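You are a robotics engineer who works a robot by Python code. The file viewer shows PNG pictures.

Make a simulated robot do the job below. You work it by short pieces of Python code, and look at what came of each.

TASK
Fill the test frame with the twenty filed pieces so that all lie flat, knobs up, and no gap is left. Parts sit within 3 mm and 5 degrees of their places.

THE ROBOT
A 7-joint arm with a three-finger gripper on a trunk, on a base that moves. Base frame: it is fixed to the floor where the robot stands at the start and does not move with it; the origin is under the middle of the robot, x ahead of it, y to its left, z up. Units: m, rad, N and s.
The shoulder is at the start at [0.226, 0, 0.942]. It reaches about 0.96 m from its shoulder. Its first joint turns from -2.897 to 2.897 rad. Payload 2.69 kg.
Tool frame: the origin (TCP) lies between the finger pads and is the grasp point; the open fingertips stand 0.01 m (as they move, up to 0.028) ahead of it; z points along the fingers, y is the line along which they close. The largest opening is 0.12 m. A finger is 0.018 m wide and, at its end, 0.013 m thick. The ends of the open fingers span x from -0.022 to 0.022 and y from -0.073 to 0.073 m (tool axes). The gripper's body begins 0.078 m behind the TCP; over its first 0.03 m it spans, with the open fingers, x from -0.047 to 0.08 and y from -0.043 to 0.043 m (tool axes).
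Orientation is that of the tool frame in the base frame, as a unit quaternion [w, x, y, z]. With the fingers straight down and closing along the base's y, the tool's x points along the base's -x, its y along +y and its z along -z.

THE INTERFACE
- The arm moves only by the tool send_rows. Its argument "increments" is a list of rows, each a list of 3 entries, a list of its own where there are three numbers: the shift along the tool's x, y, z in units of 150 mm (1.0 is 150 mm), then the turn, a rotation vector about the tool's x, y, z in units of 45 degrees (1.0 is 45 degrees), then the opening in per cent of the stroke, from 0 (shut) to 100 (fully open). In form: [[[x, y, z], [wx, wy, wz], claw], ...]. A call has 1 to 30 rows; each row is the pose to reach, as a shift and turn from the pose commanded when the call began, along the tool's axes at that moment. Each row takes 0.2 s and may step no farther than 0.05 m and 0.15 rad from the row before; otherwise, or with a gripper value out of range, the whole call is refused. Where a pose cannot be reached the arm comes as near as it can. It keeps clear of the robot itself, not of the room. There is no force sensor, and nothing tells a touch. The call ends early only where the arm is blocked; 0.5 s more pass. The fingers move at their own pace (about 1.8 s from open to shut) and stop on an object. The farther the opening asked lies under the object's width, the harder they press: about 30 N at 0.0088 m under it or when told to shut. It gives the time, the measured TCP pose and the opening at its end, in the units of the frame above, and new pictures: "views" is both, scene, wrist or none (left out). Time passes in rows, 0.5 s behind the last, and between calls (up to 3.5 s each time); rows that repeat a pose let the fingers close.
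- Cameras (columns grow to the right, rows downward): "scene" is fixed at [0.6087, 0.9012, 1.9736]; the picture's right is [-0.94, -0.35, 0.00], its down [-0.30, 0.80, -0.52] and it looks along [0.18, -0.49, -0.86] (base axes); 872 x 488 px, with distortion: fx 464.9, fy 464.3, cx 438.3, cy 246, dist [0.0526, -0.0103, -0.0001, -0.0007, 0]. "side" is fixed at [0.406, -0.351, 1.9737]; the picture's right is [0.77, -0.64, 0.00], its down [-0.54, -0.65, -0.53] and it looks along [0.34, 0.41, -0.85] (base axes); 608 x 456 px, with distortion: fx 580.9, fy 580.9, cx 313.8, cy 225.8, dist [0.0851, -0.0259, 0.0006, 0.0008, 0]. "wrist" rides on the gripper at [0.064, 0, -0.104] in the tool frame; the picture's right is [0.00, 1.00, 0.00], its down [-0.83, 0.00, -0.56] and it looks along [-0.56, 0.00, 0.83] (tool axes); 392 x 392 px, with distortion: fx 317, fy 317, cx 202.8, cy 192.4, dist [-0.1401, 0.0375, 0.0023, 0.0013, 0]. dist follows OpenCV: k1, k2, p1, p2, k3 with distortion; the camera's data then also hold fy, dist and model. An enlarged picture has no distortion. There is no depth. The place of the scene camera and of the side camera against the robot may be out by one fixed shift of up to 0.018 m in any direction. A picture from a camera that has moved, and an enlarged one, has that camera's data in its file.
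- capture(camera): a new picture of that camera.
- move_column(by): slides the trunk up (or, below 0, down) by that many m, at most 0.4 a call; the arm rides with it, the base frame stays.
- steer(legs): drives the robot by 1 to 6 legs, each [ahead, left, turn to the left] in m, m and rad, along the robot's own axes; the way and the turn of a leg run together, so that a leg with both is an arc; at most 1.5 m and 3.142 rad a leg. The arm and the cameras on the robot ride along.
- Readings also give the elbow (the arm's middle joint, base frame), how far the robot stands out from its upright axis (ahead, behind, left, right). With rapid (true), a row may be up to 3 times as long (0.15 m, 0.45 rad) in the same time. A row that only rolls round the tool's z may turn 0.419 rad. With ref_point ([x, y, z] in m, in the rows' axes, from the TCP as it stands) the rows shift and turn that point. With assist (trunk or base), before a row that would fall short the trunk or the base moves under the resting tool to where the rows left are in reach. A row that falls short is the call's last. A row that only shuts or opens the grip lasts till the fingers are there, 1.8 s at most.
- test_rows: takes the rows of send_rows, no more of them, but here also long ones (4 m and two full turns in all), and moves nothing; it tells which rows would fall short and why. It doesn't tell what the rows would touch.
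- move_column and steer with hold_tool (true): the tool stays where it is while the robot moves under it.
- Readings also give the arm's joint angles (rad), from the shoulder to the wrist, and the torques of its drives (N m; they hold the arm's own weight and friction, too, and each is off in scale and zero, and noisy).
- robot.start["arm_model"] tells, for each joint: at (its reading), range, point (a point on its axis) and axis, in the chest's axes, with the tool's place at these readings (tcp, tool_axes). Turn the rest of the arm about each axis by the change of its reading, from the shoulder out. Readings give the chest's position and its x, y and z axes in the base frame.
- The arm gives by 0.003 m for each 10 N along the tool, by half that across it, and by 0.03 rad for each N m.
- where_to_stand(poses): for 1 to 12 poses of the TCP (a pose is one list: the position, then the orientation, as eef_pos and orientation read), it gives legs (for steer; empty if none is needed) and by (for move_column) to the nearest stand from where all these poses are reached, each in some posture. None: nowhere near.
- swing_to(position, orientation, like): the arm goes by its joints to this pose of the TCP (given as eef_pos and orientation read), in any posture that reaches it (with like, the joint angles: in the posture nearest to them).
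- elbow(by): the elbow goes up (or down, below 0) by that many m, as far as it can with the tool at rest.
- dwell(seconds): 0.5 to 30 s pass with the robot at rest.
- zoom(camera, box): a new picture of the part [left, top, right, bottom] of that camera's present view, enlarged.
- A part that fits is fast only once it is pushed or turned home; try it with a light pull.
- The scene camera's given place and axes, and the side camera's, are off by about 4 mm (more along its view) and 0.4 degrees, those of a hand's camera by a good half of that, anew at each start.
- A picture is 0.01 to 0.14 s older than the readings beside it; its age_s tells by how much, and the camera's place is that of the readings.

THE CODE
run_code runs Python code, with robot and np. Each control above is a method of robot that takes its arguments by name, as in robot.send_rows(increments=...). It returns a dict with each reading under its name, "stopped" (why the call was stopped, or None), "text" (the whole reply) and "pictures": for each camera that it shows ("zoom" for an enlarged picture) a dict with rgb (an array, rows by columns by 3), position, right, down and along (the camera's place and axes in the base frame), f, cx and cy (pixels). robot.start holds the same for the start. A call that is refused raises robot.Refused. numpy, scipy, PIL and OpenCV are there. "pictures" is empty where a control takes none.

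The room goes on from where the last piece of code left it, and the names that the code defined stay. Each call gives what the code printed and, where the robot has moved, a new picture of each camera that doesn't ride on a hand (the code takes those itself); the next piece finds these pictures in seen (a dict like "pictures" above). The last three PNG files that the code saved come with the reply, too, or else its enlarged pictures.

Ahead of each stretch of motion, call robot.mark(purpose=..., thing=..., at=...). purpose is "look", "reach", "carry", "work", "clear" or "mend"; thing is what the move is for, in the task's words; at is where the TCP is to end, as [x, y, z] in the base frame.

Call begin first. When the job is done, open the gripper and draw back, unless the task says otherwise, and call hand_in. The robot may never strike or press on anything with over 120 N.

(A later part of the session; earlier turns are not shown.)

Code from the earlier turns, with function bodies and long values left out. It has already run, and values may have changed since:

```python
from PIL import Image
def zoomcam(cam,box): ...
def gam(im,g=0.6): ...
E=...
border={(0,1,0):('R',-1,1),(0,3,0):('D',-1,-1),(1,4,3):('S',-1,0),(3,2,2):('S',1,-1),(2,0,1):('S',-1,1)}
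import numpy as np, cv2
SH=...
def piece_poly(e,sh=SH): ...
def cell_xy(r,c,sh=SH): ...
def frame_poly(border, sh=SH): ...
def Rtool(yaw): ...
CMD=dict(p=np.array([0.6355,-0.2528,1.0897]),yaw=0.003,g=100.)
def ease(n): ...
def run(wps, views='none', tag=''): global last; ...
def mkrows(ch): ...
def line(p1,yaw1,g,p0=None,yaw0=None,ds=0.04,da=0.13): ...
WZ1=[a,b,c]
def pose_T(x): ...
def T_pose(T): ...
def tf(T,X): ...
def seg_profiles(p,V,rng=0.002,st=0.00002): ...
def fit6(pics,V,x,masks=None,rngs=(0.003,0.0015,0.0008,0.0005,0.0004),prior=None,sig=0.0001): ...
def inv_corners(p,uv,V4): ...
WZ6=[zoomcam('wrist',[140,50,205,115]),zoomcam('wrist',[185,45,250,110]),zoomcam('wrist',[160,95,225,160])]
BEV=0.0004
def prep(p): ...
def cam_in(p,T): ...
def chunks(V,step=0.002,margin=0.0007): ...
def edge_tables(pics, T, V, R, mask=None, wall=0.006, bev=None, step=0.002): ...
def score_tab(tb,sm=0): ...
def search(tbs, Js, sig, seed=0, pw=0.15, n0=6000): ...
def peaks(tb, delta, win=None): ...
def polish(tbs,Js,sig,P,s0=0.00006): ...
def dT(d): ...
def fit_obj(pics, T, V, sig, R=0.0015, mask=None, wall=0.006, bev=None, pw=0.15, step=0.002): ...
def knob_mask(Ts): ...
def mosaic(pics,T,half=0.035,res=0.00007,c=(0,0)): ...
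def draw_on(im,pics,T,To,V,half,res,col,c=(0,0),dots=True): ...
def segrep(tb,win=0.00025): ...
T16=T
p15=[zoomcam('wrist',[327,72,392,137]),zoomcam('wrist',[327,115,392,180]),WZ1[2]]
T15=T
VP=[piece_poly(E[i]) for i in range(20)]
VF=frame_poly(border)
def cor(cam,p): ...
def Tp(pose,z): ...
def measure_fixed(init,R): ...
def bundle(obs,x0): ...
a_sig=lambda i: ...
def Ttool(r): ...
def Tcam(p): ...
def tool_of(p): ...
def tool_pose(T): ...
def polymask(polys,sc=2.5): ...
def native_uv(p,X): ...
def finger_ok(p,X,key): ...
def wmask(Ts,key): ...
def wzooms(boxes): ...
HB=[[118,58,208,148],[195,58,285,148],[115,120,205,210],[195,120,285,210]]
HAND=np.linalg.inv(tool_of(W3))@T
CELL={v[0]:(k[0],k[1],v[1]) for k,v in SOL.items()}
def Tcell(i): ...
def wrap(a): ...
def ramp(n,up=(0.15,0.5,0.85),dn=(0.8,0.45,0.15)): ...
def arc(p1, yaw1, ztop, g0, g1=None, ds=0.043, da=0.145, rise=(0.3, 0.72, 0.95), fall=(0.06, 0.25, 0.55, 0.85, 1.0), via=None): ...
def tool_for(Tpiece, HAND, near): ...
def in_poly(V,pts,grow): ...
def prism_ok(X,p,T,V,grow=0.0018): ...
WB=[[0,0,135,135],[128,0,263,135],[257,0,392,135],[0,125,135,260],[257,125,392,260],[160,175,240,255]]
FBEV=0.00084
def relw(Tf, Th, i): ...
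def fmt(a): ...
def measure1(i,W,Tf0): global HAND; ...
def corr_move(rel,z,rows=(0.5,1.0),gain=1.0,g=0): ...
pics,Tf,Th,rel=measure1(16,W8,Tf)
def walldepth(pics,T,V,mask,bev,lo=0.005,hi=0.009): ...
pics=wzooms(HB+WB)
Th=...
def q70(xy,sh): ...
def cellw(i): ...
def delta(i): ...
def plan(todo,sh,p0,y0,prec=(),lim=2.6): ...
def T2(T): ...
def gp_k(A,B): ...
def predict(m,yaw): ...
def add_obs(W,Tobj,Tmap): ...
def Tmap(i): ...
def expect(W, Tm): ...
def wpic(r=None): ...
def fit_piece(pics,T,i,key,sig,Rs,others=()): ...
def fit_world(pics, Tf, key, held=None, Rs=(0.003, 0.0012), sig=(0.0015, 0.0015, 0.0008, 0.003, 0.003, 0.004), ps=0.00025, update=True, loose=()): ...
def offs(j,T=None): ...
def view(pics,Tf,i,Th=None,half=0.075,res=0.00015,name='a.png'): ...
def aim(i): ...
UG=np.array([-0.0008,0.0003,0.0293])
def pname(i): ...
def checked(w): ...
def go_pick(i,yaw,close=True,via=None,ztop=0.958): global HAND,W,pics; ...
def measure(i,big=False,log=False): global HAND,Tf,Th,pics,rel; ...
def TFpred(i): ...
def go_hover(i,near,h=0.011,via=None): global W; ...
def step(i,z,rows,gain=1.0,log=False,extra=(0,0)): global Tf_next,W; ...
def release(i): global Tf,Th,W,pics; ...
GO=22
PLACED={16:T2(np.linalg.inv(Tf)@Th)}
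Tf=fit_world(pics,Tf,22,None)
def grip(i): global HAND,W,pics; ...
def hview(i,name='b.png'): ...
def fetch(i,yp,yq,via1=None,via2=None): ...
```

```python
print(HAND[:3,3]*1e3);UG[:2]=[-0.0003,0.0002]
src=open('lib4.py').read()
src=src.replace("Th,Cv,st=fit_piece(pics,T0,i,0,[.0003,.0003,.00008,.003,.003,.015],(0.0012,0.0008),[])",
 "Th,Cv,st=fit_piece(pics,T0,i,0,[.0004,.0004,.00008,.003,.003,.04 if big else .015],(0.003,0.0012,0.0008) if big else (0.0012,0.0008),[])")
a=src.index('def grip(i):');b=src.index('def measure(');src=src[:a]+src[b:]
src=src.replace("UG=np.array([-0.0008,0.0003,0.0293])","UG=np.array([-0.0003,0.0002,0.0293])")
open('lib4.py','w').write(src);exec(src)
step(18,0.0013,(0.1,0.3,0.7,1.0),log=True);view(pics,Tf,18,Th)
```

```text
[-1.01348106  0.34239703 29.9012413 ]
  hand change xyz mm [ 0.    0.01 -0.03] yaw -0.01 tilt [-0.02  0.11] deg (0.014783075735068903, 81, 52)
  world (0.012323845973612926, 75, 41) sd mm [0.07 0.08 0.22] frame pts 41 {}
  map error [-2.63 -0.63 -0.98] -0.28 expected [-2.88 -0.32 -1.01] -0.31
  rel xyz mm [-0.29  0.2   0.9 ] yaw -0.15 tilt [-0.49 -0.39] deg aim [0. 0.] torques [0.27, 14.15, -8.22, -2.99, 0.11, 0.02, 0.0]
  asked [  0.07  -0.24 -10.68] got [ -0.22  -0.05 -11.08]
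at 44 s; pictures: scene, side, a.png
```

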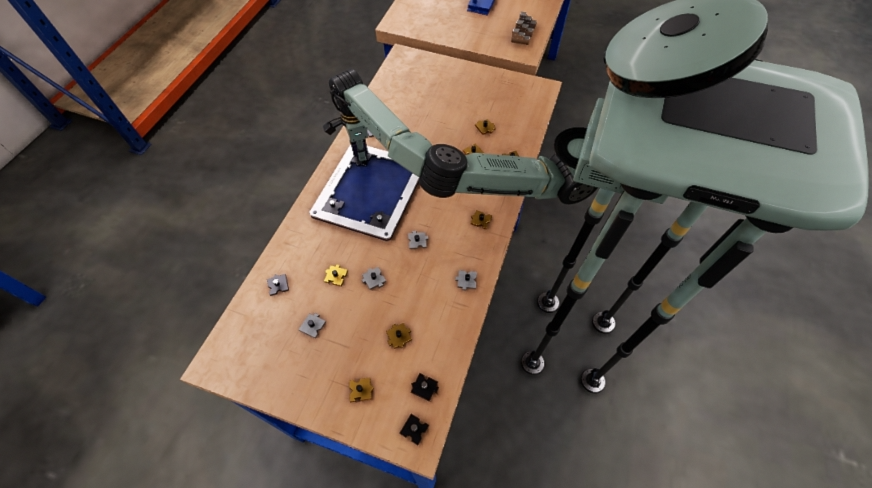

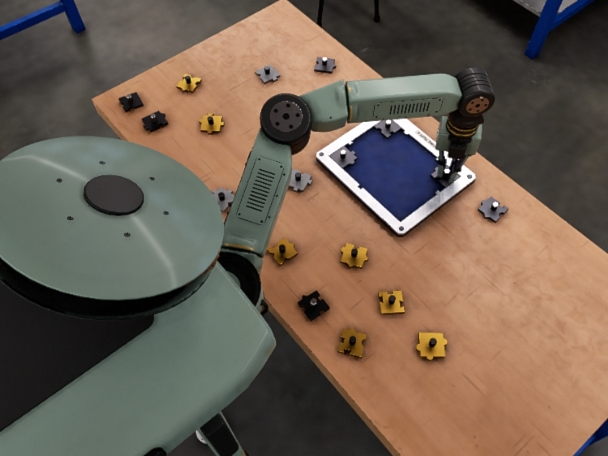

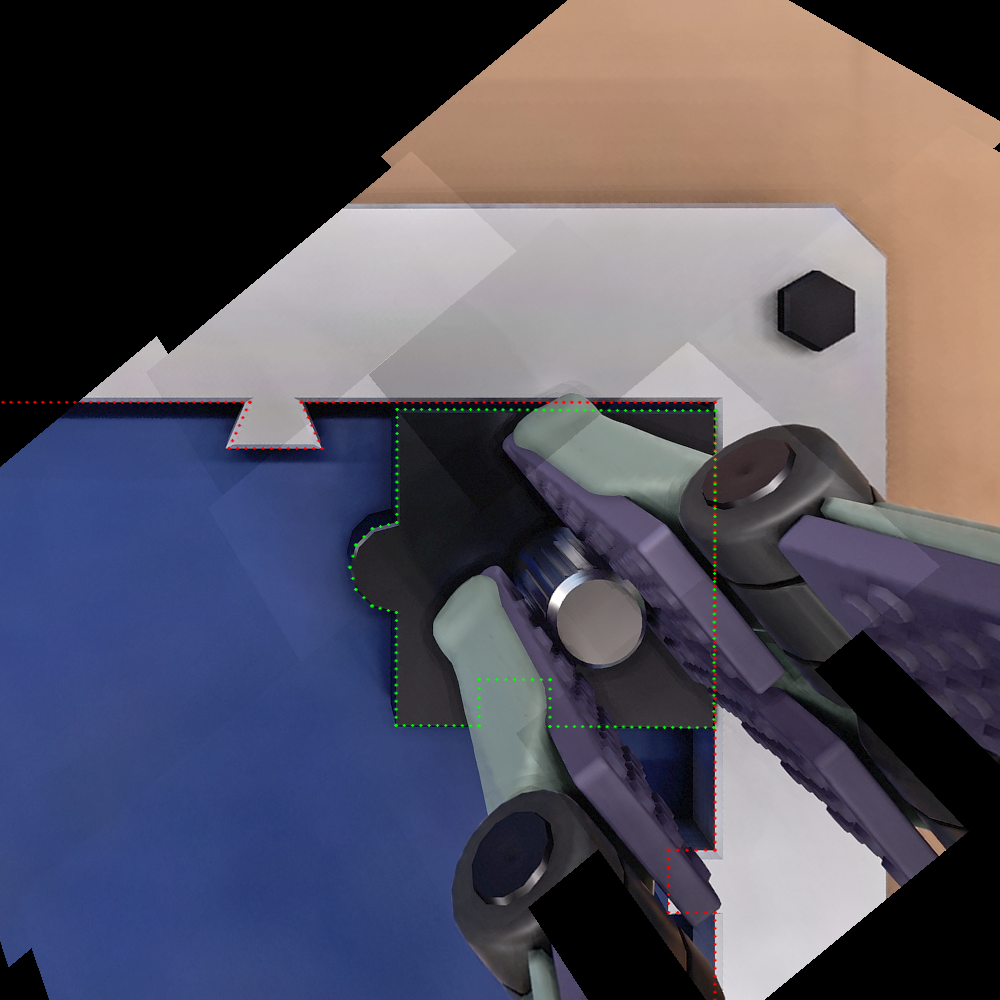

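```python
UG[:2]=[-0.00095,0.0003]
def release(i,zend=-0.0002,gain=1.0):
    global W,pics,Tf,Th
    Tcf=np.linalg.inv(tool_of(W))@Tf;p0=CMD['p'].copy();y=CMD['yaw']
    d=np.r_[(aim(i)-rel[:2])*gain,min(zend-rel[2],0)];w=[]
    if rel[2]>0.0004: w=[(p0+d,y,0)]
    else: d*=0
    robot.mark(purpose='clear',thing=pname(i),at=(p0+d).round(4).tolist())
    r=run(w+[(p0+d,y,GO)],views='wrist',tag='open%d'%i);W=wpic(r)
    Tcf=dT(np.r_[-Rtool(y).T@(d*[0.3,0.3,0.8]),0,0,0])@Tcf
    PLACED[i]=T2(np.linalg.inv(Tf)@Th);pics=wzooms(HB+WB)
    Tf=fit_world(pics,tool_of(W)@Tcf,GO,None,Rs=(0.002,0.001),loose=(i,))
    T,Cv,st=fit_piece(pics,Tf@PLACED[i],i,GO,[.0003,.0003,.0006,.01,.01,.01],(0.0008,))
    print('  free',fmt(relw(Tf,T,i)),st)
m0=wmask([Th],0)
tb=edge_tables(pics,Tf,VF,0.001,lambda X,N,p:m0(X,N,p)&prism_ok(X,p,Th,VP[18]),0.0,FBEV);segrep(tb,0.0004)
release(18);view(pics,Tf,18)
```

```text
0 1 0.69 [(-0.245, 1.0), (-0.03, 1.0)]
   3 3 0.5 [(0.01, 1.0), (-0.017, 1.0)]
   21 11 -0.18 [(0.002, 1.0), (-0.005, 1.0)]
   22 3 0.05 [(0.161, 0.25), (-0.303, 1.0)]
   23 6 -0.24 [(0.019, 1.0), (0.009, 1.0)]
   24 3 0.05 [(0.129, 0.77), (-0.001, 1.0)]
   25 6 -0.18 [(-0.004, 1.0), (-0.015, 1.0)]
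   26 8 0.5 [(0.011, 0.98), (-0.006, 1.0)]
  world (0.02030814514237201, 169, 113) sd mm [0.05 0.08 0.27] frame pts 70 {18: (43, [-0.15, -0.56, -0.6])}
  free xyz mm [-0.07  0.15  0.08] yaw -0.26 tilt [-0.4   0.26] deg (0.019082822454341446, 62, 43)
at 45 s; pictures: scene, side, a.png
```

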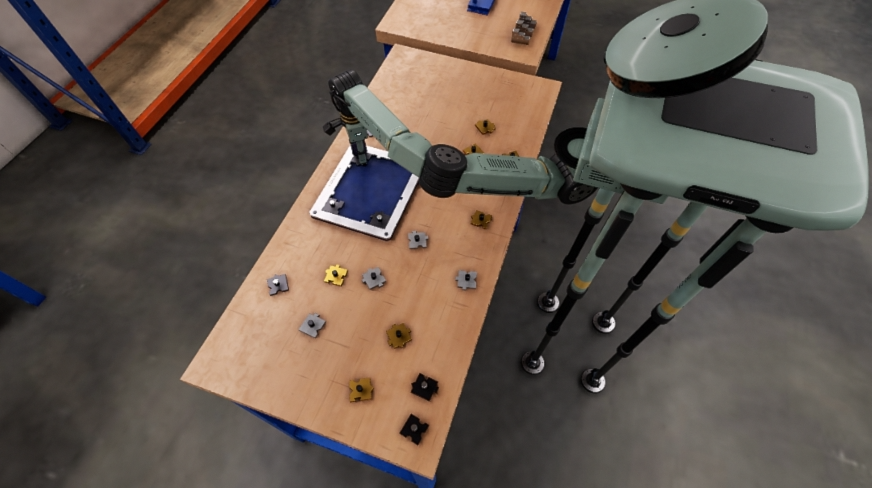

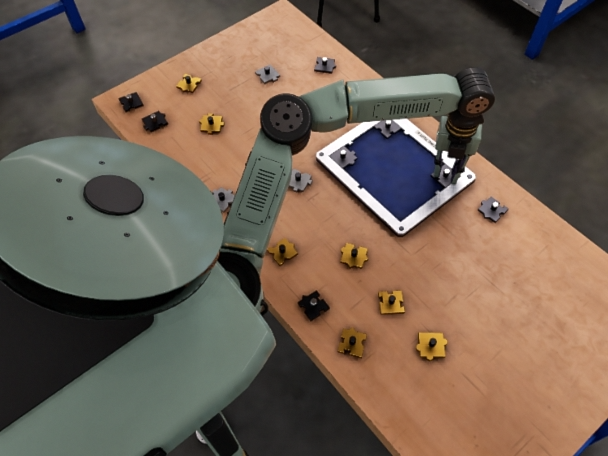

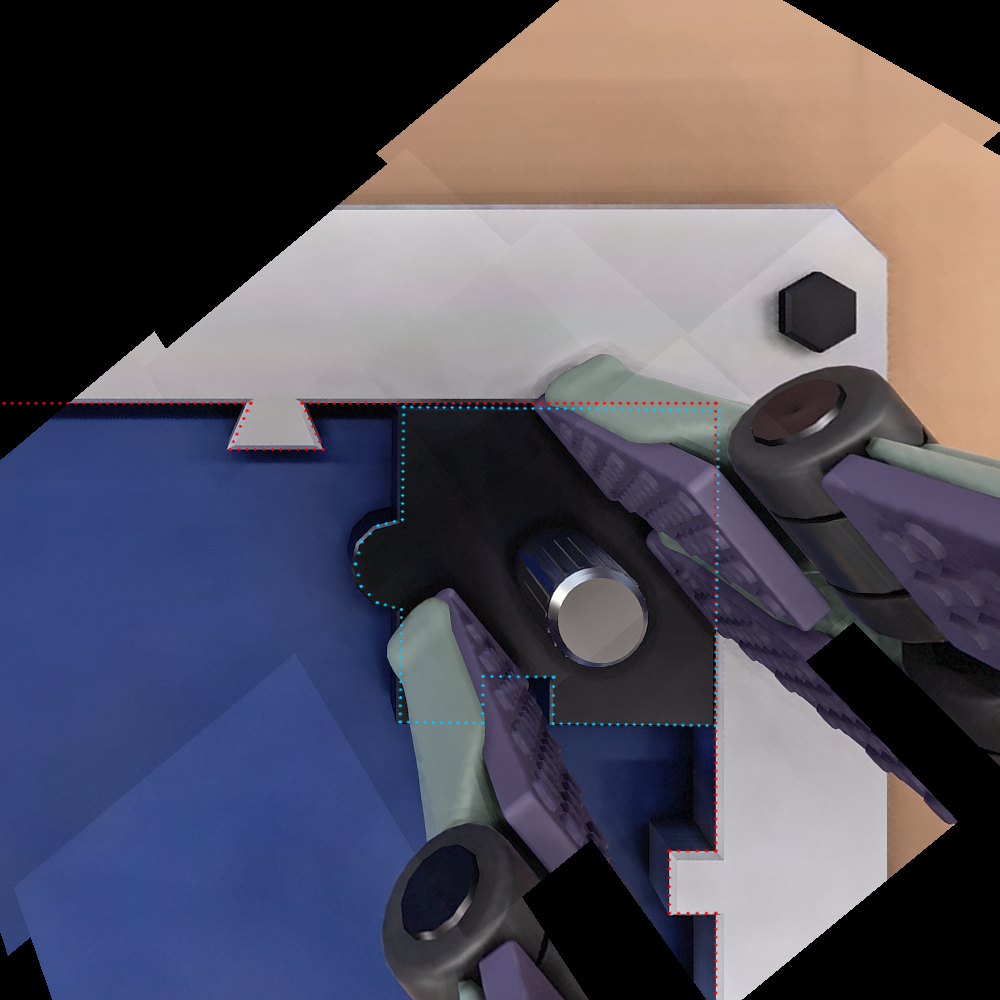

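```python
_chunks=chunks
def chunks(V,step=0.002,margin=0.0007):
    if isinstance(V,float):
        a=np.arange(32)*2*np.pi/32;n=np.stack([np.cos(a),np.sin(a),0*a],1)
        return n*V,n,np.full(32,0.0006),np.arange(32)//4
    return _chunks(V,step,margin)
def knob_tab(pics,T,R,mask,kh,kb,kr=0.0065):
    return edge_tables(pics,T@dT(np.array([0,0,kh,0,0,0])),kr,R,mask,0.0,kb)
for nm,pp,T0 in (('16',WZ1[:2]+WZ6,T16),('15',p15,T15),('18',pics,None)):
    if T0 is None:
        T0,_,_=fit_piece(pics,Tf@Tcell(18),18,GO,[.0003,.0003,.0002,.003,.003,.01],(0.0008,0.0008));print(fmt(relw(Tf,T0,18)))
    tb=knob_tab(pp,T0,0.001,None,0.018,0.001)
    pk=peaks(tb,np.zeros(len(tb['X'])),win=0.00035)
    for o,g in pk:
        A=np.c_[np.ones(len(o)),tb['N'][:,:2]];w=g*1.
        for it in range(6):
            c=np.linalg.lstsq(A*w[:,None],o*w,rcond=None)[0];w=g/np.sqrt(1+((o-A@c)/0.00005)**2)
        C=np.linalg.inv(tb['T'])@np.r_[pp[0]['position'],1]
        print(nm,'dr,dx,dy',(c*1e3).round(3),'cam slope',(C[:2]/C[2]).round(2),'res',np.median(np.abs(o-A@c)).round(6)*1e3,g.mean().round(2))
m0=wmask([Tf@PLACED[18]],GO)
tb=edge_tables(pics,Tf,VF,0.001,m0,0.0,FBEV,step=0.001);pk=peaks(tb,np.zeros(len(tb['X'])),win=0.00035)
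for s_ in (22,24):
    u=tb['si']==s_;print(s_,(pk[0][0][u]*1e3).round(2),(pk[1][0][u]*1e3).round(2))
```

```text
16 dr,dx,dy [-0.04   0.051 -0.02 ] cam slope [-0.27  0.26] res 0.003 0.99
16 dr,dx,dy [-0.039  0.044 -0.016] cam slope [-0.27  0.26] res 0.012 1.0
15 dr,dx,dy [-0.014 -0.036  0.041] cam slope [ 0.12 -0.81] res 0.026 0.64
15 dr,dx,dy [-0.1    0.002 -0.045] cam slope [ 0.12 -0.81] res 0.033 0.86
xyz mm [-0.02  0.22  0.26] yaw -0.28 tilt [-0.11  0.14] deg
18 dr,dx,dy [-0.013  0.196  0.086] cam slope [-0.43 -0.37] res 0.01 1.0
18 dr,dx,dy [0.003 0.177 0.085] cam slope [-0.43 -0.37] res 0.019 1.0
22 [-0.25 -0.17  0.08 -0.04 -0.32 -0.09] [-0.31  0.2  -0.36 -0.36  0.14 -2.  ]
24 [0.23 0.02 0.04 0.05 0.05 0.08] [-0.02 -0.01  0.01  0.03  0.05  0.06]
at 45 s; pictures: none, as the robot has not moved
```

```python
SH.update(dn=0.0044);VP=[piece_poly(E[i]) for i in range(20)];VF=frame_poly(border)
lib5=r'''
def sub(tb,u):
    return {k:(v[u] if k in ('X','N','k','sk','wk','G','J','px','si','ln') else v) for k,v in tb.items()}
def fit_world(pics,Tf,key,held=None,Rs=(0.003,0.0012),sig=(.0015,.0015,.0008,.003,.003,.004),ps=0.0003,update=True,loose=(),rad=0.14):
    ref=held[1][:3,3] if held else tf(tool_of(pics[0]),np.array([0,0,0.03]))
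    def side_of(j,X):
        # which cell lies across each chunk
        Y=tf(Tcell(j),X);r=np.floor(2-Y[:,0]/0.048).astype(int);c=np.floor(2.5-Y[:,1]/0.048).astype(int);return r,c
    def tabs(Tf,R_,PL):
        Ts={j:Tf@T for j,T in PL.items()}
        if held: Ts[held[0]]=held[1]
        def mk(skip=None):
            m0=wmask([T for j,T in Ts.items() if j!=skip],key)
            def m(X,N,p):
                ok=m0(X,N,p)&(np.linalg.norm(X[:,:2]-ref[:2],axis=1)<rad)
                if held and ok.any(): ok[ok]=prism_ok(X[ok],p,held[1],VP[held[0]])
                return ok
            return m
        out={}
        def put(k,tb):
            if len(tb['X'])>=4: out[k]=tb
        put((-1,'f'),edge_tables(pics,Tf,VF,R_,mk(),0.0,FBEV))
        for j in PL:
            if np.linalg.norm(Ts[j][:2,3]-ref[:2])>rad+0.02: continue
            put((j,'k'),knob_tab(pics,Ts[j],R_,mk(j),0.018,0.001,0.00648))
            tb=edge_tables(pics,Ts[j],VP[j],R_,mk(),0.0,BEV)
            if len(tb['X'])==0: continue
            Y=tf(Tcell(j),tb['X']+tb['N']*0.0013);Vc=(VF*1000).astype(np.float32).reshape(-1,1,2)
            fr=np.array([cv2.pointPolygonTest(Vc,(float(a*1000),float(b*1000)),False)<0 for a,b in Y[:,:2]])
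            adj=np.zeros(len(Y),bool)
            for n in PL:
                if n!=j and abs(CELL[n][0]-CELL[j][0])+abs(CELL[n][1]-CELL[j][1])==1:
                    adj|=in_poly(VP[n],tf(np.linalg.inv(Tcell(n)),Y)[:,:2],0)
            put((j,'e'),sub(tb,~fr&~adj));put((j,'a'),sub(tb,~fr&adj))
        return out
    def rigidJ(tb,T0):
        M=np.linalg.inv(T0)@tb['T'];X=tf(M,tb['X']);A=tb['J'][:,:3]@M[:3,:3].T
        return np.c_[A,np.cross(X,A)]
    def pivot(Tf):
        T0=Tf.copy();T0[:3,3]=tf(Tf,tf(np.linalg.inv(Tf),ref)*[1,1,0]);return T0
    PL=dict(PLACED)
    for R_ in Rs:
        T0=pivot(Tf);tb=tabs(Tf,R_,PL);tbs=list(tb.values());Js=[rigidJ(t,T0) for t in tbs]
        P,v=search(tbs,Js,sig,n0=4000)
        Tf=T0@dT(P)@np.linalg.inv(T0)@Tf
    info={}
    for rep in range(2):
        T0=pivot(Tf);tb=tabs(Tf,0.0012 if rep==0 else 0.0008,PL);keys=list(tb);pk=sorted({k[0] for k in keys if k[0]>=0});n=6+3*len(pk);Js={};P=np.zeros(n);sg=list(sig)
        for k in keys:
            J=np.zeros((len(tb[k]['X']),n));J[:,:6]=rigidJ(tb[k],T0)
            if k[0]>=0: a=6+3*pk.index(k[0]);J[:,a:a+3]=tb[k]['J'][:,[0,1,5]]
            Js[k]=J
        for j in pk:
            a=6+3*pk.index(j);s_=ps*(1.7 if j in loose else 1);sg+=[s_,s_,s_/0.04]
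            ks=[k for k in keys if k[0]==j and k[1] in 'ke']
            if ks: P[a:a+3]=search([tb[k] for k in ks],[Js[k][:,a:a+3] for k in ks],sg[-3:],pw=0.25,n0=1000)[0]
        P,Cv,st=polish([tb[k] for k in keys],[Js[k] for k in keys],sg,P)
        Tf=T0@dT(P[:6])@np.linalg.inv(T0)@Tf
        for j in pk:
            a=6+3*pk.index(j);PL[j]=PL[j]@dT(np.array([P[a],P[a+1],0,0,0,P[a+2]]))
            info[j]=(''.join(k[1]+str(len(tb[k]['X'])) for k in keys if k[0]==j),np.sqrt(np.diag(Cv)[a:a+2]).max(),sum(len(tb[k]['X']) for k in keys if k[0]==j and k[1] in 'ke'))
    if update:
        for j in info:
            if info[j][1]<0.0002 and info[j][2]>=16: PLACED[j]=PL[j]
    print('  world',np.round(st,3),'sd mm',(np.sqrt(np.diag(Cv)[:3])*1e3).round(2),'frame pts',len(tb[-1,'f']['X']) if (-1,'f') in tb else 0,' '.join('%d:%s%s'%(j,info[j][0],offs(j,PL[j])) for j in info))
    return Tf
'''
open('lib5.py','w').write(lib5);exec(lib5)
Tf=fit_world(pics,Tf,GO,None,Rs=(0.002,0.001),loose=(18,));view(pics,Tf,18)
Tf=fit_world(pics,Tf,GO,None,Rs=(0.002,0.001),loose=(18,))
```

```text
world [2.40e-02 2.16e+02 1.30e+02] sd mm [0.04 0.06 0.12] frame pts 69 18:k32e29[-0.13, -0.5, -1.0]
  world [2.40e-02 2.18e+02 1.30e+02] sd mm [0.04 0.06 0.12] frame pts 69 18:k32e29[-0.12, -0.46, -1.2]
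at 45 s; pictures: a.png
```

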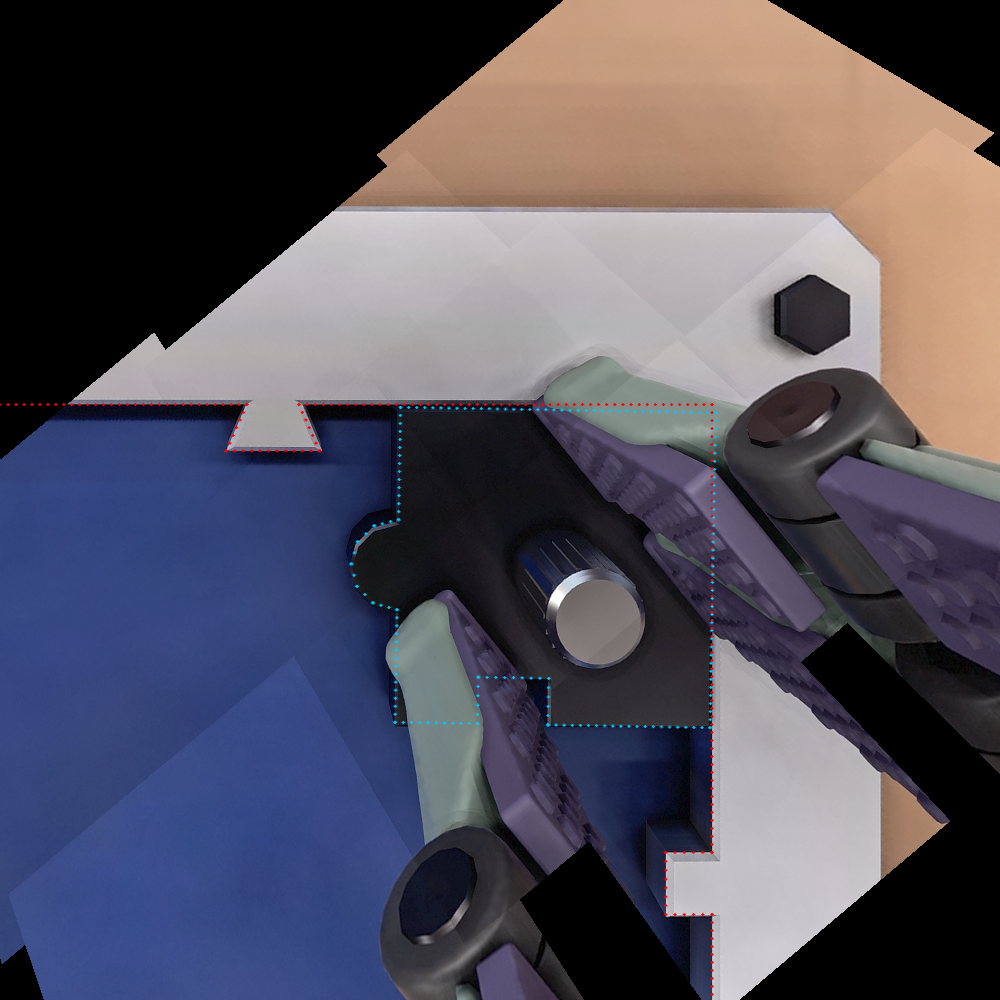

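```python
def fit_piece(pics,T,i,key,sig,Rs,others=(),knob=True):
    for R_ in Rs:
        tbs=[edge_tables(pics,T,VP[i],R_,wmask([T]+list(others),key),0.0072)];Js=[tbs[0]['J']]
        if knob:
            tk=knob_tab(pics,T,R_,wmask(list(others),key),0.018,0.001,0.00648)
            if len(tk['X'])>=4:
                A=tk['J'][:,:3];tbs.append(tk);Js.append(np.c_[A,np.cross(tk['X']+[0,0,0.018],A)])
        P,v=search(tbs,Js,sig);P,Cv,st=polish(tbs,Js,sig,P);T=T@dT(P)
    return T,Cv,st
T18,Cv,st=fit_piece(pics,Tf@Tcell(18),18,GO,[.001,.001,.001,.003,.003,.01],(0.002,0.001,0.0008));print(T_pose(T18).round(5),st,(np.sqrt(np.diag(Cv))*1e3).round(2))
m0=wmask([T18],GO);Tg=T18@np.linalg.inv(Tcell(18))
for R_ in (0.002,0.001,0.0008):
    Tg,Cv,st,tb=fit_obj(pics,Tg,VF,[.001,.001,.001,.003,.003,.005],R=R_,mask=m0,wall=0.008,bev=FBEV)
print(fmt(relw(Tg,T18,18)),st,(np.sqrt(np.diag(Cv))*1e3).round(2));segrep(tb,0.0003)
def outer(xf,xn,yl,yr,ch=0.008):
    return np.array([[xf,-yr+ch],[xf,yl-ch],[xf-ch,yl],[-xn+ch,yl],[-xn,yl-ch],[-xn,-yr+ch],[-xn+ch,-yr],[xf-ch,-yr]])
VO=outer(0.126,0.120,0.146,0.146)
tb=edge_tables(pics,Tg,VO,0.001,m0,0.0,FBEV)
for i in np.unique(tb['si']):
    u=tb['si']==i;G=tb['G'][u].mean(0);s=tb['s'];pk=[j for j in range(1,len(s)-1) if G[j]>G[j-1] and G[j]>=G[j+1] and G[j]>0.01]
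    print(i,u.sum(),tb['k'][u].mean().round(3),[(round(s[j]*1e3,2),round(float(G[j]),3)) for j in pk])
```

```text
[ 1.15959e+00  7.31400e-02  8.96170e-01 -3.14052e+00 -2.39000e-03
 -7.71000e-03] (0.027696364003782524, 122, 75) [0.05 0.04 0.12 2.04 1.67 1.8 ]
xyz mm [ 0.04 -0.26  0.27] yaw -0.13 tilt [-0.03 -0.03] deg (0.015992733378101105, 126, 69) [0.08 0.07 0.35 2.62 1.99 0.77]
   0 3 0.71 [(0.249, 1.0), (0.201, 1.0)]
   1 4 0.44 [(-0.01, 1.0), (-0.036, 1.0)]
   2 3 -0.78 [(0.138, 0.0), (-0.043, 0.6)]
   3 5 0.49 [(0.011, 1.0), (-0.014, 1.0)]
   21 11 -0.2 [(-0.006, 1.0), (-0.008, 1.0)]
   22 3 0.04 [(0.009, 1.0), (0.003, 1.0)]
   23 6 -0.25 [(0.014, 1.0), (0.004, 1.0)]
   24 3 0.06 [(0.265, 0.22), (-0.01, 0.57)]
   25 16 -0.2 [(0.016, 1.0), (-0.011, 1.0)]
   26 15 0.49 [(0.018, 0.99), (-0.007, 1.0)]
0 35 -0.028 [(np.float64(-1.08), 0.012), (np.float64(-0.73), 0.238), (np.float64(-0.35), 0.022), (np.float64(0.07), 0.159), (np.float64(1.85), 0.02)]
6 12 -0.687 [(np.float64(-0.8), 0.186)]
7 5 -0.462 [(np.float64(-0.83), 0.244), (np.float64(-0.43), 0.066)]
at 45 s; pictures: none, as the robot has not moved
```

```python
cD=np.r_[cell_xy(0,3)+[0.0205,-0.006],0];uv=native_uv(W,tf(Tg,cD));print(uv)
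zD=zoomcam('wrist',[uv[0]-32,max(uv[1]-32,0),uv[0]+33,max(uv[1]-32,0)+65])
Td=Tg@dT(np.r_[cD,0,0,0])
im=gam(mosaic([zD],Td,0.011,0.00002),0.8);draw_on(im,[zD],Td,Tg@dT(np.array([0,0,BEV-FBEV,0,0,0])),VF,0.011,0.00002,(255,0,0));Image.fromarray(im).save('a.png')
tb=edge_tables([zD],Tg,VF,0.001,m0,0.0,FBEV)
def rawpk(tb,th=0.008):
  for i in np.unique(tb['si']):
    u=tb['si']==i;G=tb['G'][u].mean(0);s=tb['s'];pk=[j for j in range(1,len(s)-1) if G[j]>G[j-1] and G[j]>=G[j+1] and G[j]>th]
    print(i,u.sum(),'model',(tb['sk'][u,:2].mean(0)*1e3).round(2),[(round(float(s[j])*1e3,2),round(float(G[j]),3)) for j in pk])
rawpk(tb)
```

```text
[153.38506213  52.97388428]
21 4 model [-0.84 -0.17] [(-1.03, 0.011), (-0.85, 0.217), (-0.68, 0.012), (-0.38, 0.012), (-0.2, 0.341), (1.92, 0.025)]
22 3 model [-0.84  0.03] [(-1.93, 0.01), (-1.35, 0.01), (-1.25, 0.01), (-0.85, 0.038), (-0.5, 0.01), (-0.0, 0.325), (0.27, 0.163)]
23 6 model [-0.84 -0.21] [(-1.03, 0.009), (-0.83, 0.189), (-0.65, 0.013), (-0.43, 0.01), (-0.23, 0.288), (-0.03, 0.008), (1.17, 0.008), (1.85, 0.037)]
24 3 model [-0.84  0.05] [(-1.93, 0.01), (-1.3, 0.01), (-0.53, 0.009), (-0.35, 0.041), (0.3, 0.009), (0.52, 0.3), (0.85, 0.096)]
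25 4 model [-0.84 -0.17] [(-0.83, 0.208), (-0.65, 0.009), (-0.38, 0.01), (-0.18, 0.298), (0.42, 0.008), (0.57, 0.009), (1.15, 0.01), (1.82, 0.011), (1.92, 0.014)]
at 45 s; pictures: a.png
```

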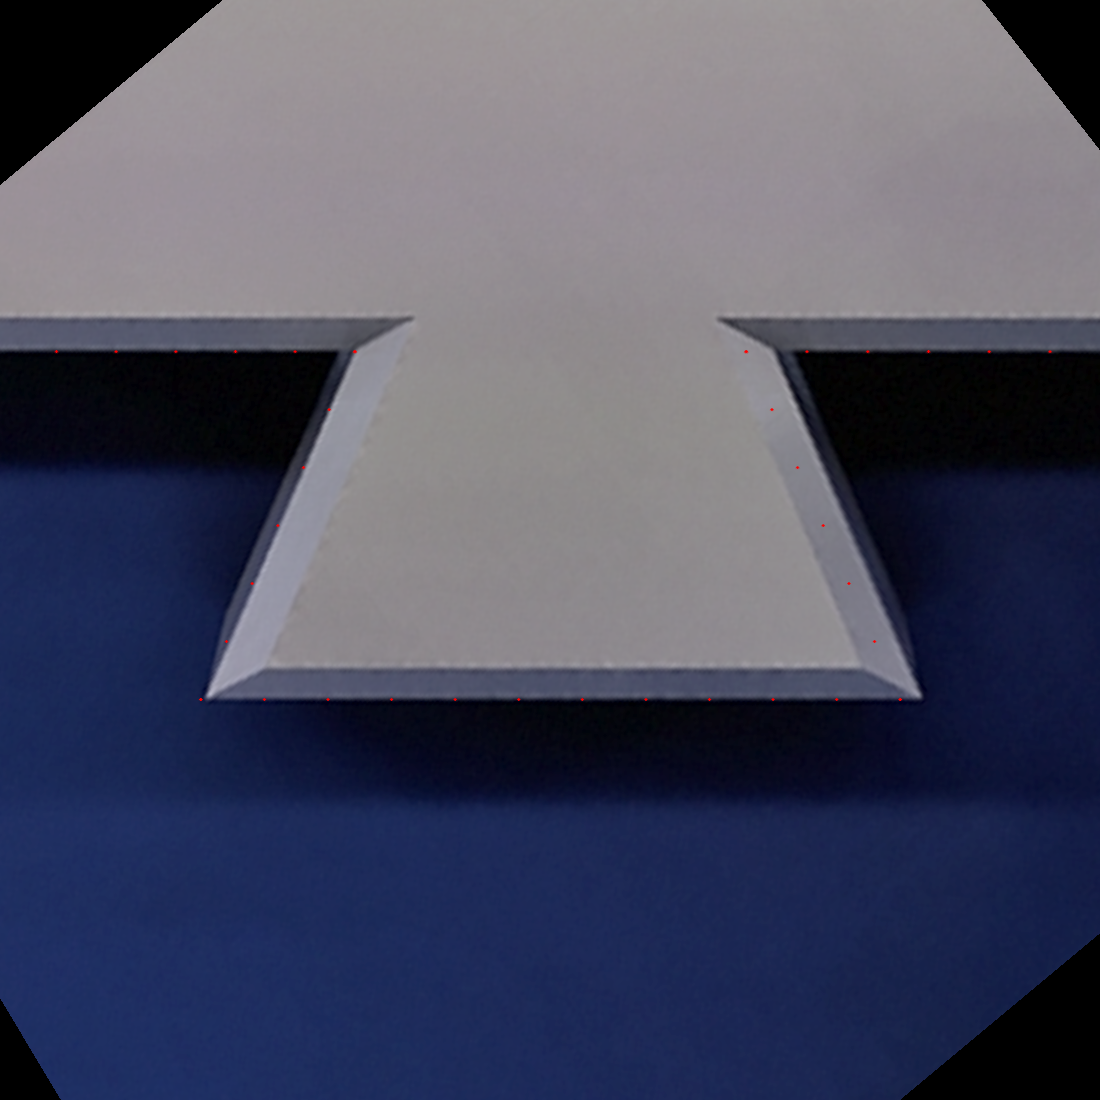

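```python
SH.update(dn=0.0047,de=0.00763);VP=[piece_poly(E[i]) for i in range(20)];VF=frame_poly(border)
pp=pics+[zD];Tg=T18@np.linalg.inv(Tcell(18))
for R_ in (0.002,0.001,0.0008):
    Tg,Cv,st,tb=fit_obj(pp,Tg,VF,[.001,.001,.001,.003,.003,.005],R=R_,mask=m0,wall=0.008,bev=FBEV)
print(fmt(relw(Tg,T18,18)),st,(np.sqrt(np.diag(Cv))*1e3).round(2));rawpk(tb,0.02)
rawpk(edge_tables(pp,Tg,VO,0.001,m0,0.0,FBEV),0.02)
rawpk(edge_tables(pp,T18,VP[18],0.001,m0,0.0072),0.008)
PLACED[18]=T2(np.linalg.inv(Tg)@T18)
Tf=fit_world(pp,Tg,GO,None,Rs=(0.001,),loose=(18,));view(pp,Tf,18)
```

```text
xyz mm [ 0.14 -0.01  0.72] yaw -0.09 tilt [-0.12 -0.07] deg (0.016540947782634628, 132, 69) [0.08 0.05 0.35 2.59 1.96 0.65]
0 3 model [-0.84  0.6 ] [(-0.82, 0.121), (0.58, 0.351)]
1 4 model [-0.84  0.37] [(-0.82, 0.05), (0.08, 0.024), (0.35, 0.456), (3.33, 0.023)]
2 3 model [-0.84 -0.66] [(-0.45, 0.364)]
3 5 model [-0.84  0.41] [(-0.85, 0.055), (0.08, 0.025), (0.4, 0.442), (3.73, 0.076)]
21 11 model [-0.84 -0.17] [(-0.85, 0.233), (-0.17, 0.365), (2.23, 0.083), (6.8, 0.031)]
22 3 model [-0.84  0.03] [(-0.8, 0.039), (0.05, 0.329), (0.33, 0.171)]
23 6 model [-0.84 -0.21] [(-0.8, 0.185), (-0.2, 0.288), (1.88, 0.037)]
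24 3 model [-0.84  0.05] [(-0.77, 0.039), (0.08, 0.312), (0.4, 0.103)]
25 16 model [-0.84 -0.17] [(-0.82, 0.291), (-0.17, 0.215), (0.5, 0.026), (1.0, 0.023), (6.8, 0.022)]
26 15 model [-0.84  0.41] [(-0.82, 0.046), (0.1, 0.028), (0.4, 0.425), (0.85, 0.038)]
0 35 model [-0.84 -0.02] [(-0.6, 0.247), (-0.25, 0.022), (0.17, 0.163)]
6 12 model [-0.84 -0.58] [(-0.68, 0.186)]
7 5 model [-0.84 -0.39] [(-0.68, 0.243), (-0.28, 0.066)]
2 1 model [-0.4 -0.2] [(-0.25, 0.101), (3.67, 0.014), (4.17, 0.012), (4.35, 0.01)]
3 2 model [-0.4   0.12] [(-0.15, 0.1), (0.4, 0.201), (1.85, 0.011), (2.35, 0.02), (3.2, 0.014), (3.52, 0.046), (3.8, 0.012), (4.22, 0.008), (4.45, 0.011)]
4 12 model [-0.4  -0.23] [(-0.23, 0.083), (-0.0, 0.057), (0.4, 0.009)]
5 6 model [-0.4 -0.2] [(-0.58, 0.085), (-0.15, 0.34), (0.25, 0.047), (1.07, 0.036), (3.27, 0.017), (3.8, 0.008)]
6 9 model [-0.4   0.08] [(-0.4, 0.041), (0.07, 0.044), (0.37, 0.01), (0.75, 0.136), (1.05, 0.01), (1.4, 0.35), (1.62, 0.014)]
7 8 model [-0.4   0.05] [(-0.38, 0.034), (0.05, 0.048), (0.65, 0.014), (0.95, 0.04)]
8 1 model [-0.4   0.14] [(-0.35, 0.199), (0.22, 0.207), (2.45, 0.06)]
9 1 model [-0.4   0.12] [(-0.63, 0.01), (-0.38, 0.268), (0.2, 0.278), (2.17, 0.069), (2.52, 0.013), (2.8, 0.01)]
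10 1 model [-0.4   0.07] [(-0.38, 0.093), (0.12, 0.092), (0.35, 0.012), (1.25, 0.028), (1.55, 0.011), (2.22, 0.009), (2.4, 0.008)]
11 1 model [-0.4  -0.01] [(-0.35, 0.038), (0.05, 0.025), (0.8, 0.011), (1.85, 0.012)]
12 1 model [-0.4  -0.09] [(-0.3, 0.02), (-0.0, 0.046), (0.97, 0.01), (1.72, 0.008), (2.02, 0.011)]
13 1 model [-0.4  -0.15] [(-0.3, 0.021), (-0.05, 0.017), (0.65, 0.008), (0.97, 0.009)]
  world [2.20e-02 2.36e+02 1.30e+02] sd mm [0.04 0.04 0.1 ] frame pts 69 18:k32e29[-0.11, 0.01, -0.3]
at 45 s; pictures: a.png
```

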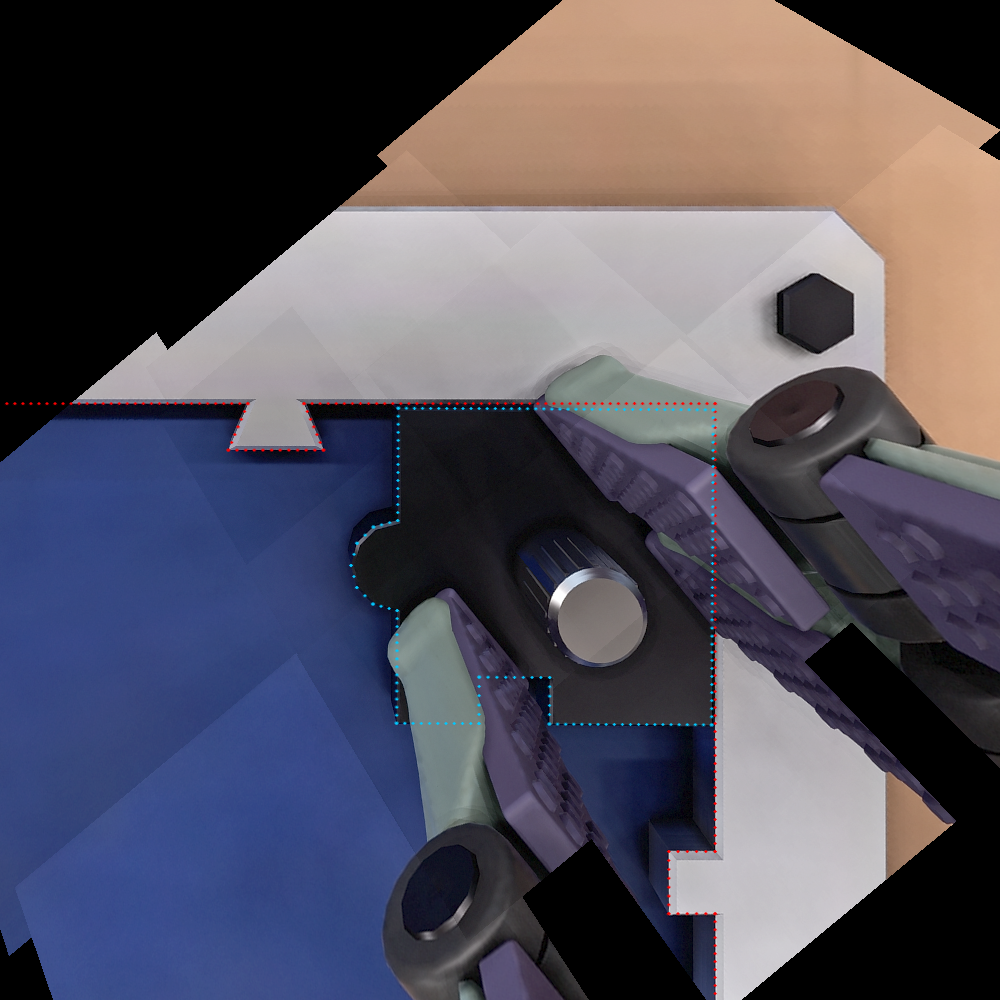

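```python
VO=outer(0.126,0.120,0.146,0.146,0.0084)
src=open('lib5.py').read().replace("        for j in PL:\n            if np.linalg.norm(Ts[j]","        to=edge_tables(pics,Tf,VO,R_,mk(),0.0,FBEV,step=0.003);put((-1,'o'),sub(to,to['si']%2==0))\n        for j in PL:\n            if np.linalg.norm(Ts[j]")
open('lib5.py','w').write(src);exec(src)
Tf=fit_world(pp,Tf,GO,None,Rs=(0.001,),loose=(18,))
ok=go_pick(19,np.radians(215));print(ok);hview(19)
T=tool_of(W)@HAND;rawpk(edge_tables(pics,T,VP[19],0.001,wmask([T],GO),0.0072),0.02)
```

```text
world [2.80e-02 2.90e+02 1.61e+02] sd mm [0.02 0.04 0.08] frame pts 69 18:k32e29[-0.15, 0.0, -0.4]
{'time_s': 46.9, 'eef_pos': [1.1784, -0.0557, 0.9165], 'orientation': [-0.002, 0.953, 0.303, 0.001], 'grip_width': 0.0263, 'joint angles': [-0.398, 1.887, 1.723, 1.138, 1.225, 1.573, -1.328], 'elbow': [0.8849, 0.1514, 1.1396], 'robot x, y, heading': [0.3311, 0.0525, 0.001], 'chest position': [0.4545, 0.0519, 1.0331], 'stands out': [0.928, 0.306, 0.306, 0.306], 'stopped': None}
  map error [-3.91 -0.56 -0.58] -0.69 expected [-3.43 -0.12 -1.15] -0.2
  knob off middle [-0.64  0.09 -0.56] (0.019566143559836085, 125, 76)
True
2 2 model [-0.4   0.12] [(0.15, 0.029), (2.07, 0.026)]
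3 3 model [-0.4  -0.13] []
4 12 model [-0.4  0.1] [(-0.4, 0.134), (0.1, 0.09), (1.45, 0.048), (1.67, 0.21)]
5 8 model [-0.4   0.03] [(-0.38, 0.039), (0.02, 0.27), (0.3, 0.087), (0.42, 0.055)]
6 1 model [-0.4   0.15] [(-0.38, 0.195), (0.2, 0.059), (2.35, 0.038), (2.6, 0.144), (3.05, 0.028)]
7 1 model [-0.4   0.12] [(-0.4, 0.258), (0.12, 0.091), (2.0, 0.1), (2.45, 0.02)]
8 1 model [-0.4   0.05] [(-0.4, 0.026), (0.02, 0.335), (0.3, 0.034), (0.47, 0.033)]
9 1 model [-0.4  -0.04] [(-0.05, 0.262)]
10 1 model [-0.4  -0.12] [(-0.1, 0.217)]
15 4 model [-0.4  -0.26] [(-0.05, 0.215)]
16 8 model [-0.4  -0.24] [(-0.23, 0.233)]
17 2 model [-0.4  -0.17] [(-0.13, 0.251)]
at 47 s; pictures: scene, side, b.png
```

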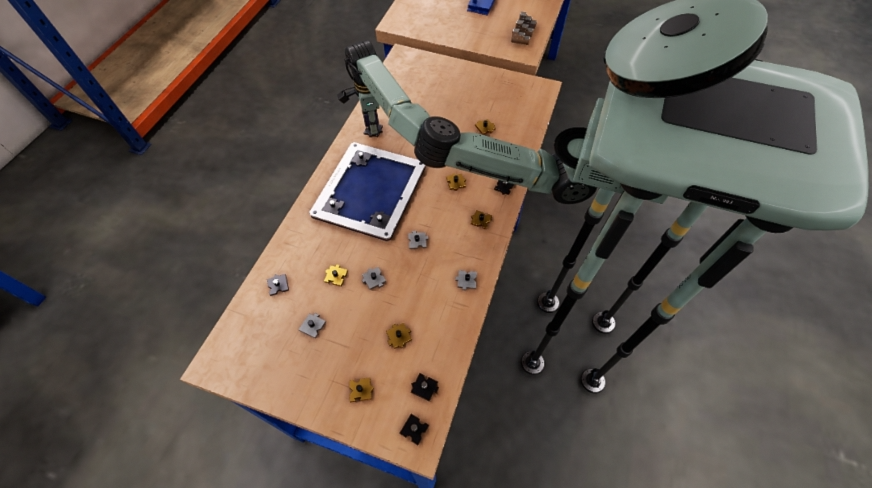

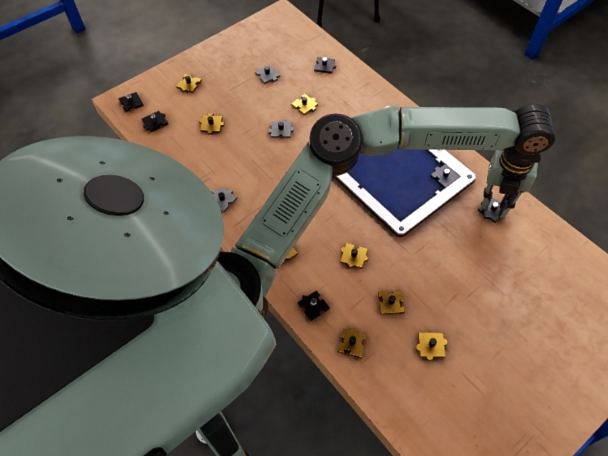

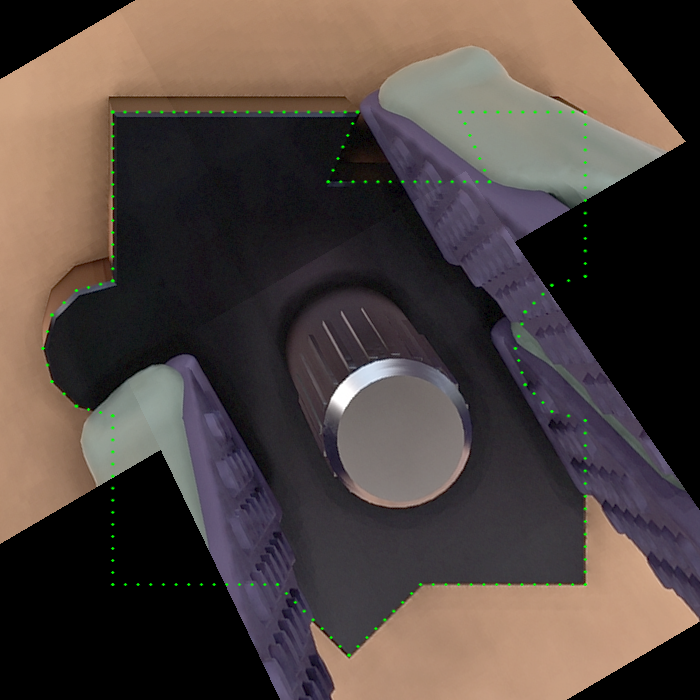

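```python
ok=grip(19);print(ok);hview(19)
T=tool_of(W)@HAND;pp=pics+wzooms([[160,160,225,225],[185,65,250,130]])
tb=edge_tables(pp,T,VP[19],0.001,wmask([T],0),0.0072,step=0.001);rawpk(tb,0.01)
for s_ in (1,2,3,14,15):
    u=tb['si']==s_
    if u.any(): print(s_,tb['X'][u][[0,-1],:2]*1e3,[round(float(tb['s'][:100][G[:100].argmax()]-sk[1])*1e3,2) for G,sk in zip(tb['G'][u],tb['sk'][u])])
im=gam(mosaic(pp,T,0.035,0.00005),0.5);draw_on(im,pp,T,T,VP[19],0.035,0.00005,(0,255,0));Image.fromarray(im).save('b.png')
```

```text
grip 0.0117 in hand [-1.65  0.53 28.59] turned xyz mm [ 0.02 -0.15  0.15] yaw 0.40 tilt [0.4  0.07] deg (0.016944322622008526, 113, 64) [0.05 0.03 0.11 2.53 2.21 1.25]
True
0 11 model [-0.4  0.1] [(-0.4, 0.107), (0.1, 0.089), (0.62, 0.014), (0.85, 0.016), (1.42, 0.047), (1.67, 0.199), (3.37, 0.01)]
4 18 model [-0.4  0.1] [(-0.4, 0.12), (0.1, 0.101), (1.5, 0.048), (1.67, 0.223), (1.95, 0.011), (2.85, 0.011)]
5 16 model [-0.4   0.03] [(-0.38, 0.027), (0.02, 0.259), (0.32, 0.081), (0.47, 0.057), (1.0, 0.014), (1.3, 0.012), (2.17, 0.017)]
6 2 model [-0.4   0.15] [(-0.38, 0.166), (0.2, 0.061), (2.35, 0.035), (2.6, 0.149), (3.1, 0.018), (3.5, 0.024)]
7 2 model [-0.4   0.12] [(-0.43, 0.242), (0.12, 0.097), (1.3, 0.013), (1.8, 0.048), (2.02, 0.106), (2.45, 0.022), (2.8, 0.011)]
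8 2 model [-0.4   0.05] [(-0.4, 0.022), (0.02, 0.323), (0.27, 0.031), (0.5, 0.025), (0.62, 0.028), (0.9, 0.015), (1.07, 0.013), (1.37, 0.014), (2.15, 0.011), (2.25, 0.01), (2.52, 0.011)]
9 2 model [-0.4  -0.04] [(-0.38, 0.015), (-0.05, 0.269), (0.2, 0.018), (1.9, 0.015)]
10 2 model [-0.4  -0.12] [(-0.1, 0.255), (0.15, 0.016), (0.7, 0.015), (1.07, 0.012), (1.8, 0.024)]
11 2 model [-0.4  -0.18] [(-0.1, 0.14), (0.5, 0.018), (2.07, 0.01)]
12 16 model [-0.4   0.03] [(-0.4, 0.025), (0.02, 0.23), (0.3, 0.074), (0.5, 0.049), (1.0, 0.018), (1.35, 0.012), (2.3, 0.012)]
13 4 model [-0.4  -0.24] [(-0.23, 0.251), (0.07, 0.013), (2.17, 0.012)]
15 1 model [-0.4  -0.26] [(-0.08, 0.122)]
16 10 model [-0.4  -0.24] [(-0.23, 0.158)]
24 9 model [-0.4  -0.17] [(-0.18, 0.248), (0.07, 0.019), (1.2, 0.01), (1.62, 0.012)]
15 [[-24.53019016  -6.33522558]
 [-24.53019016  -6.33522558]] [0.18]
at 48 s; pictures: scene, side, b.png
```

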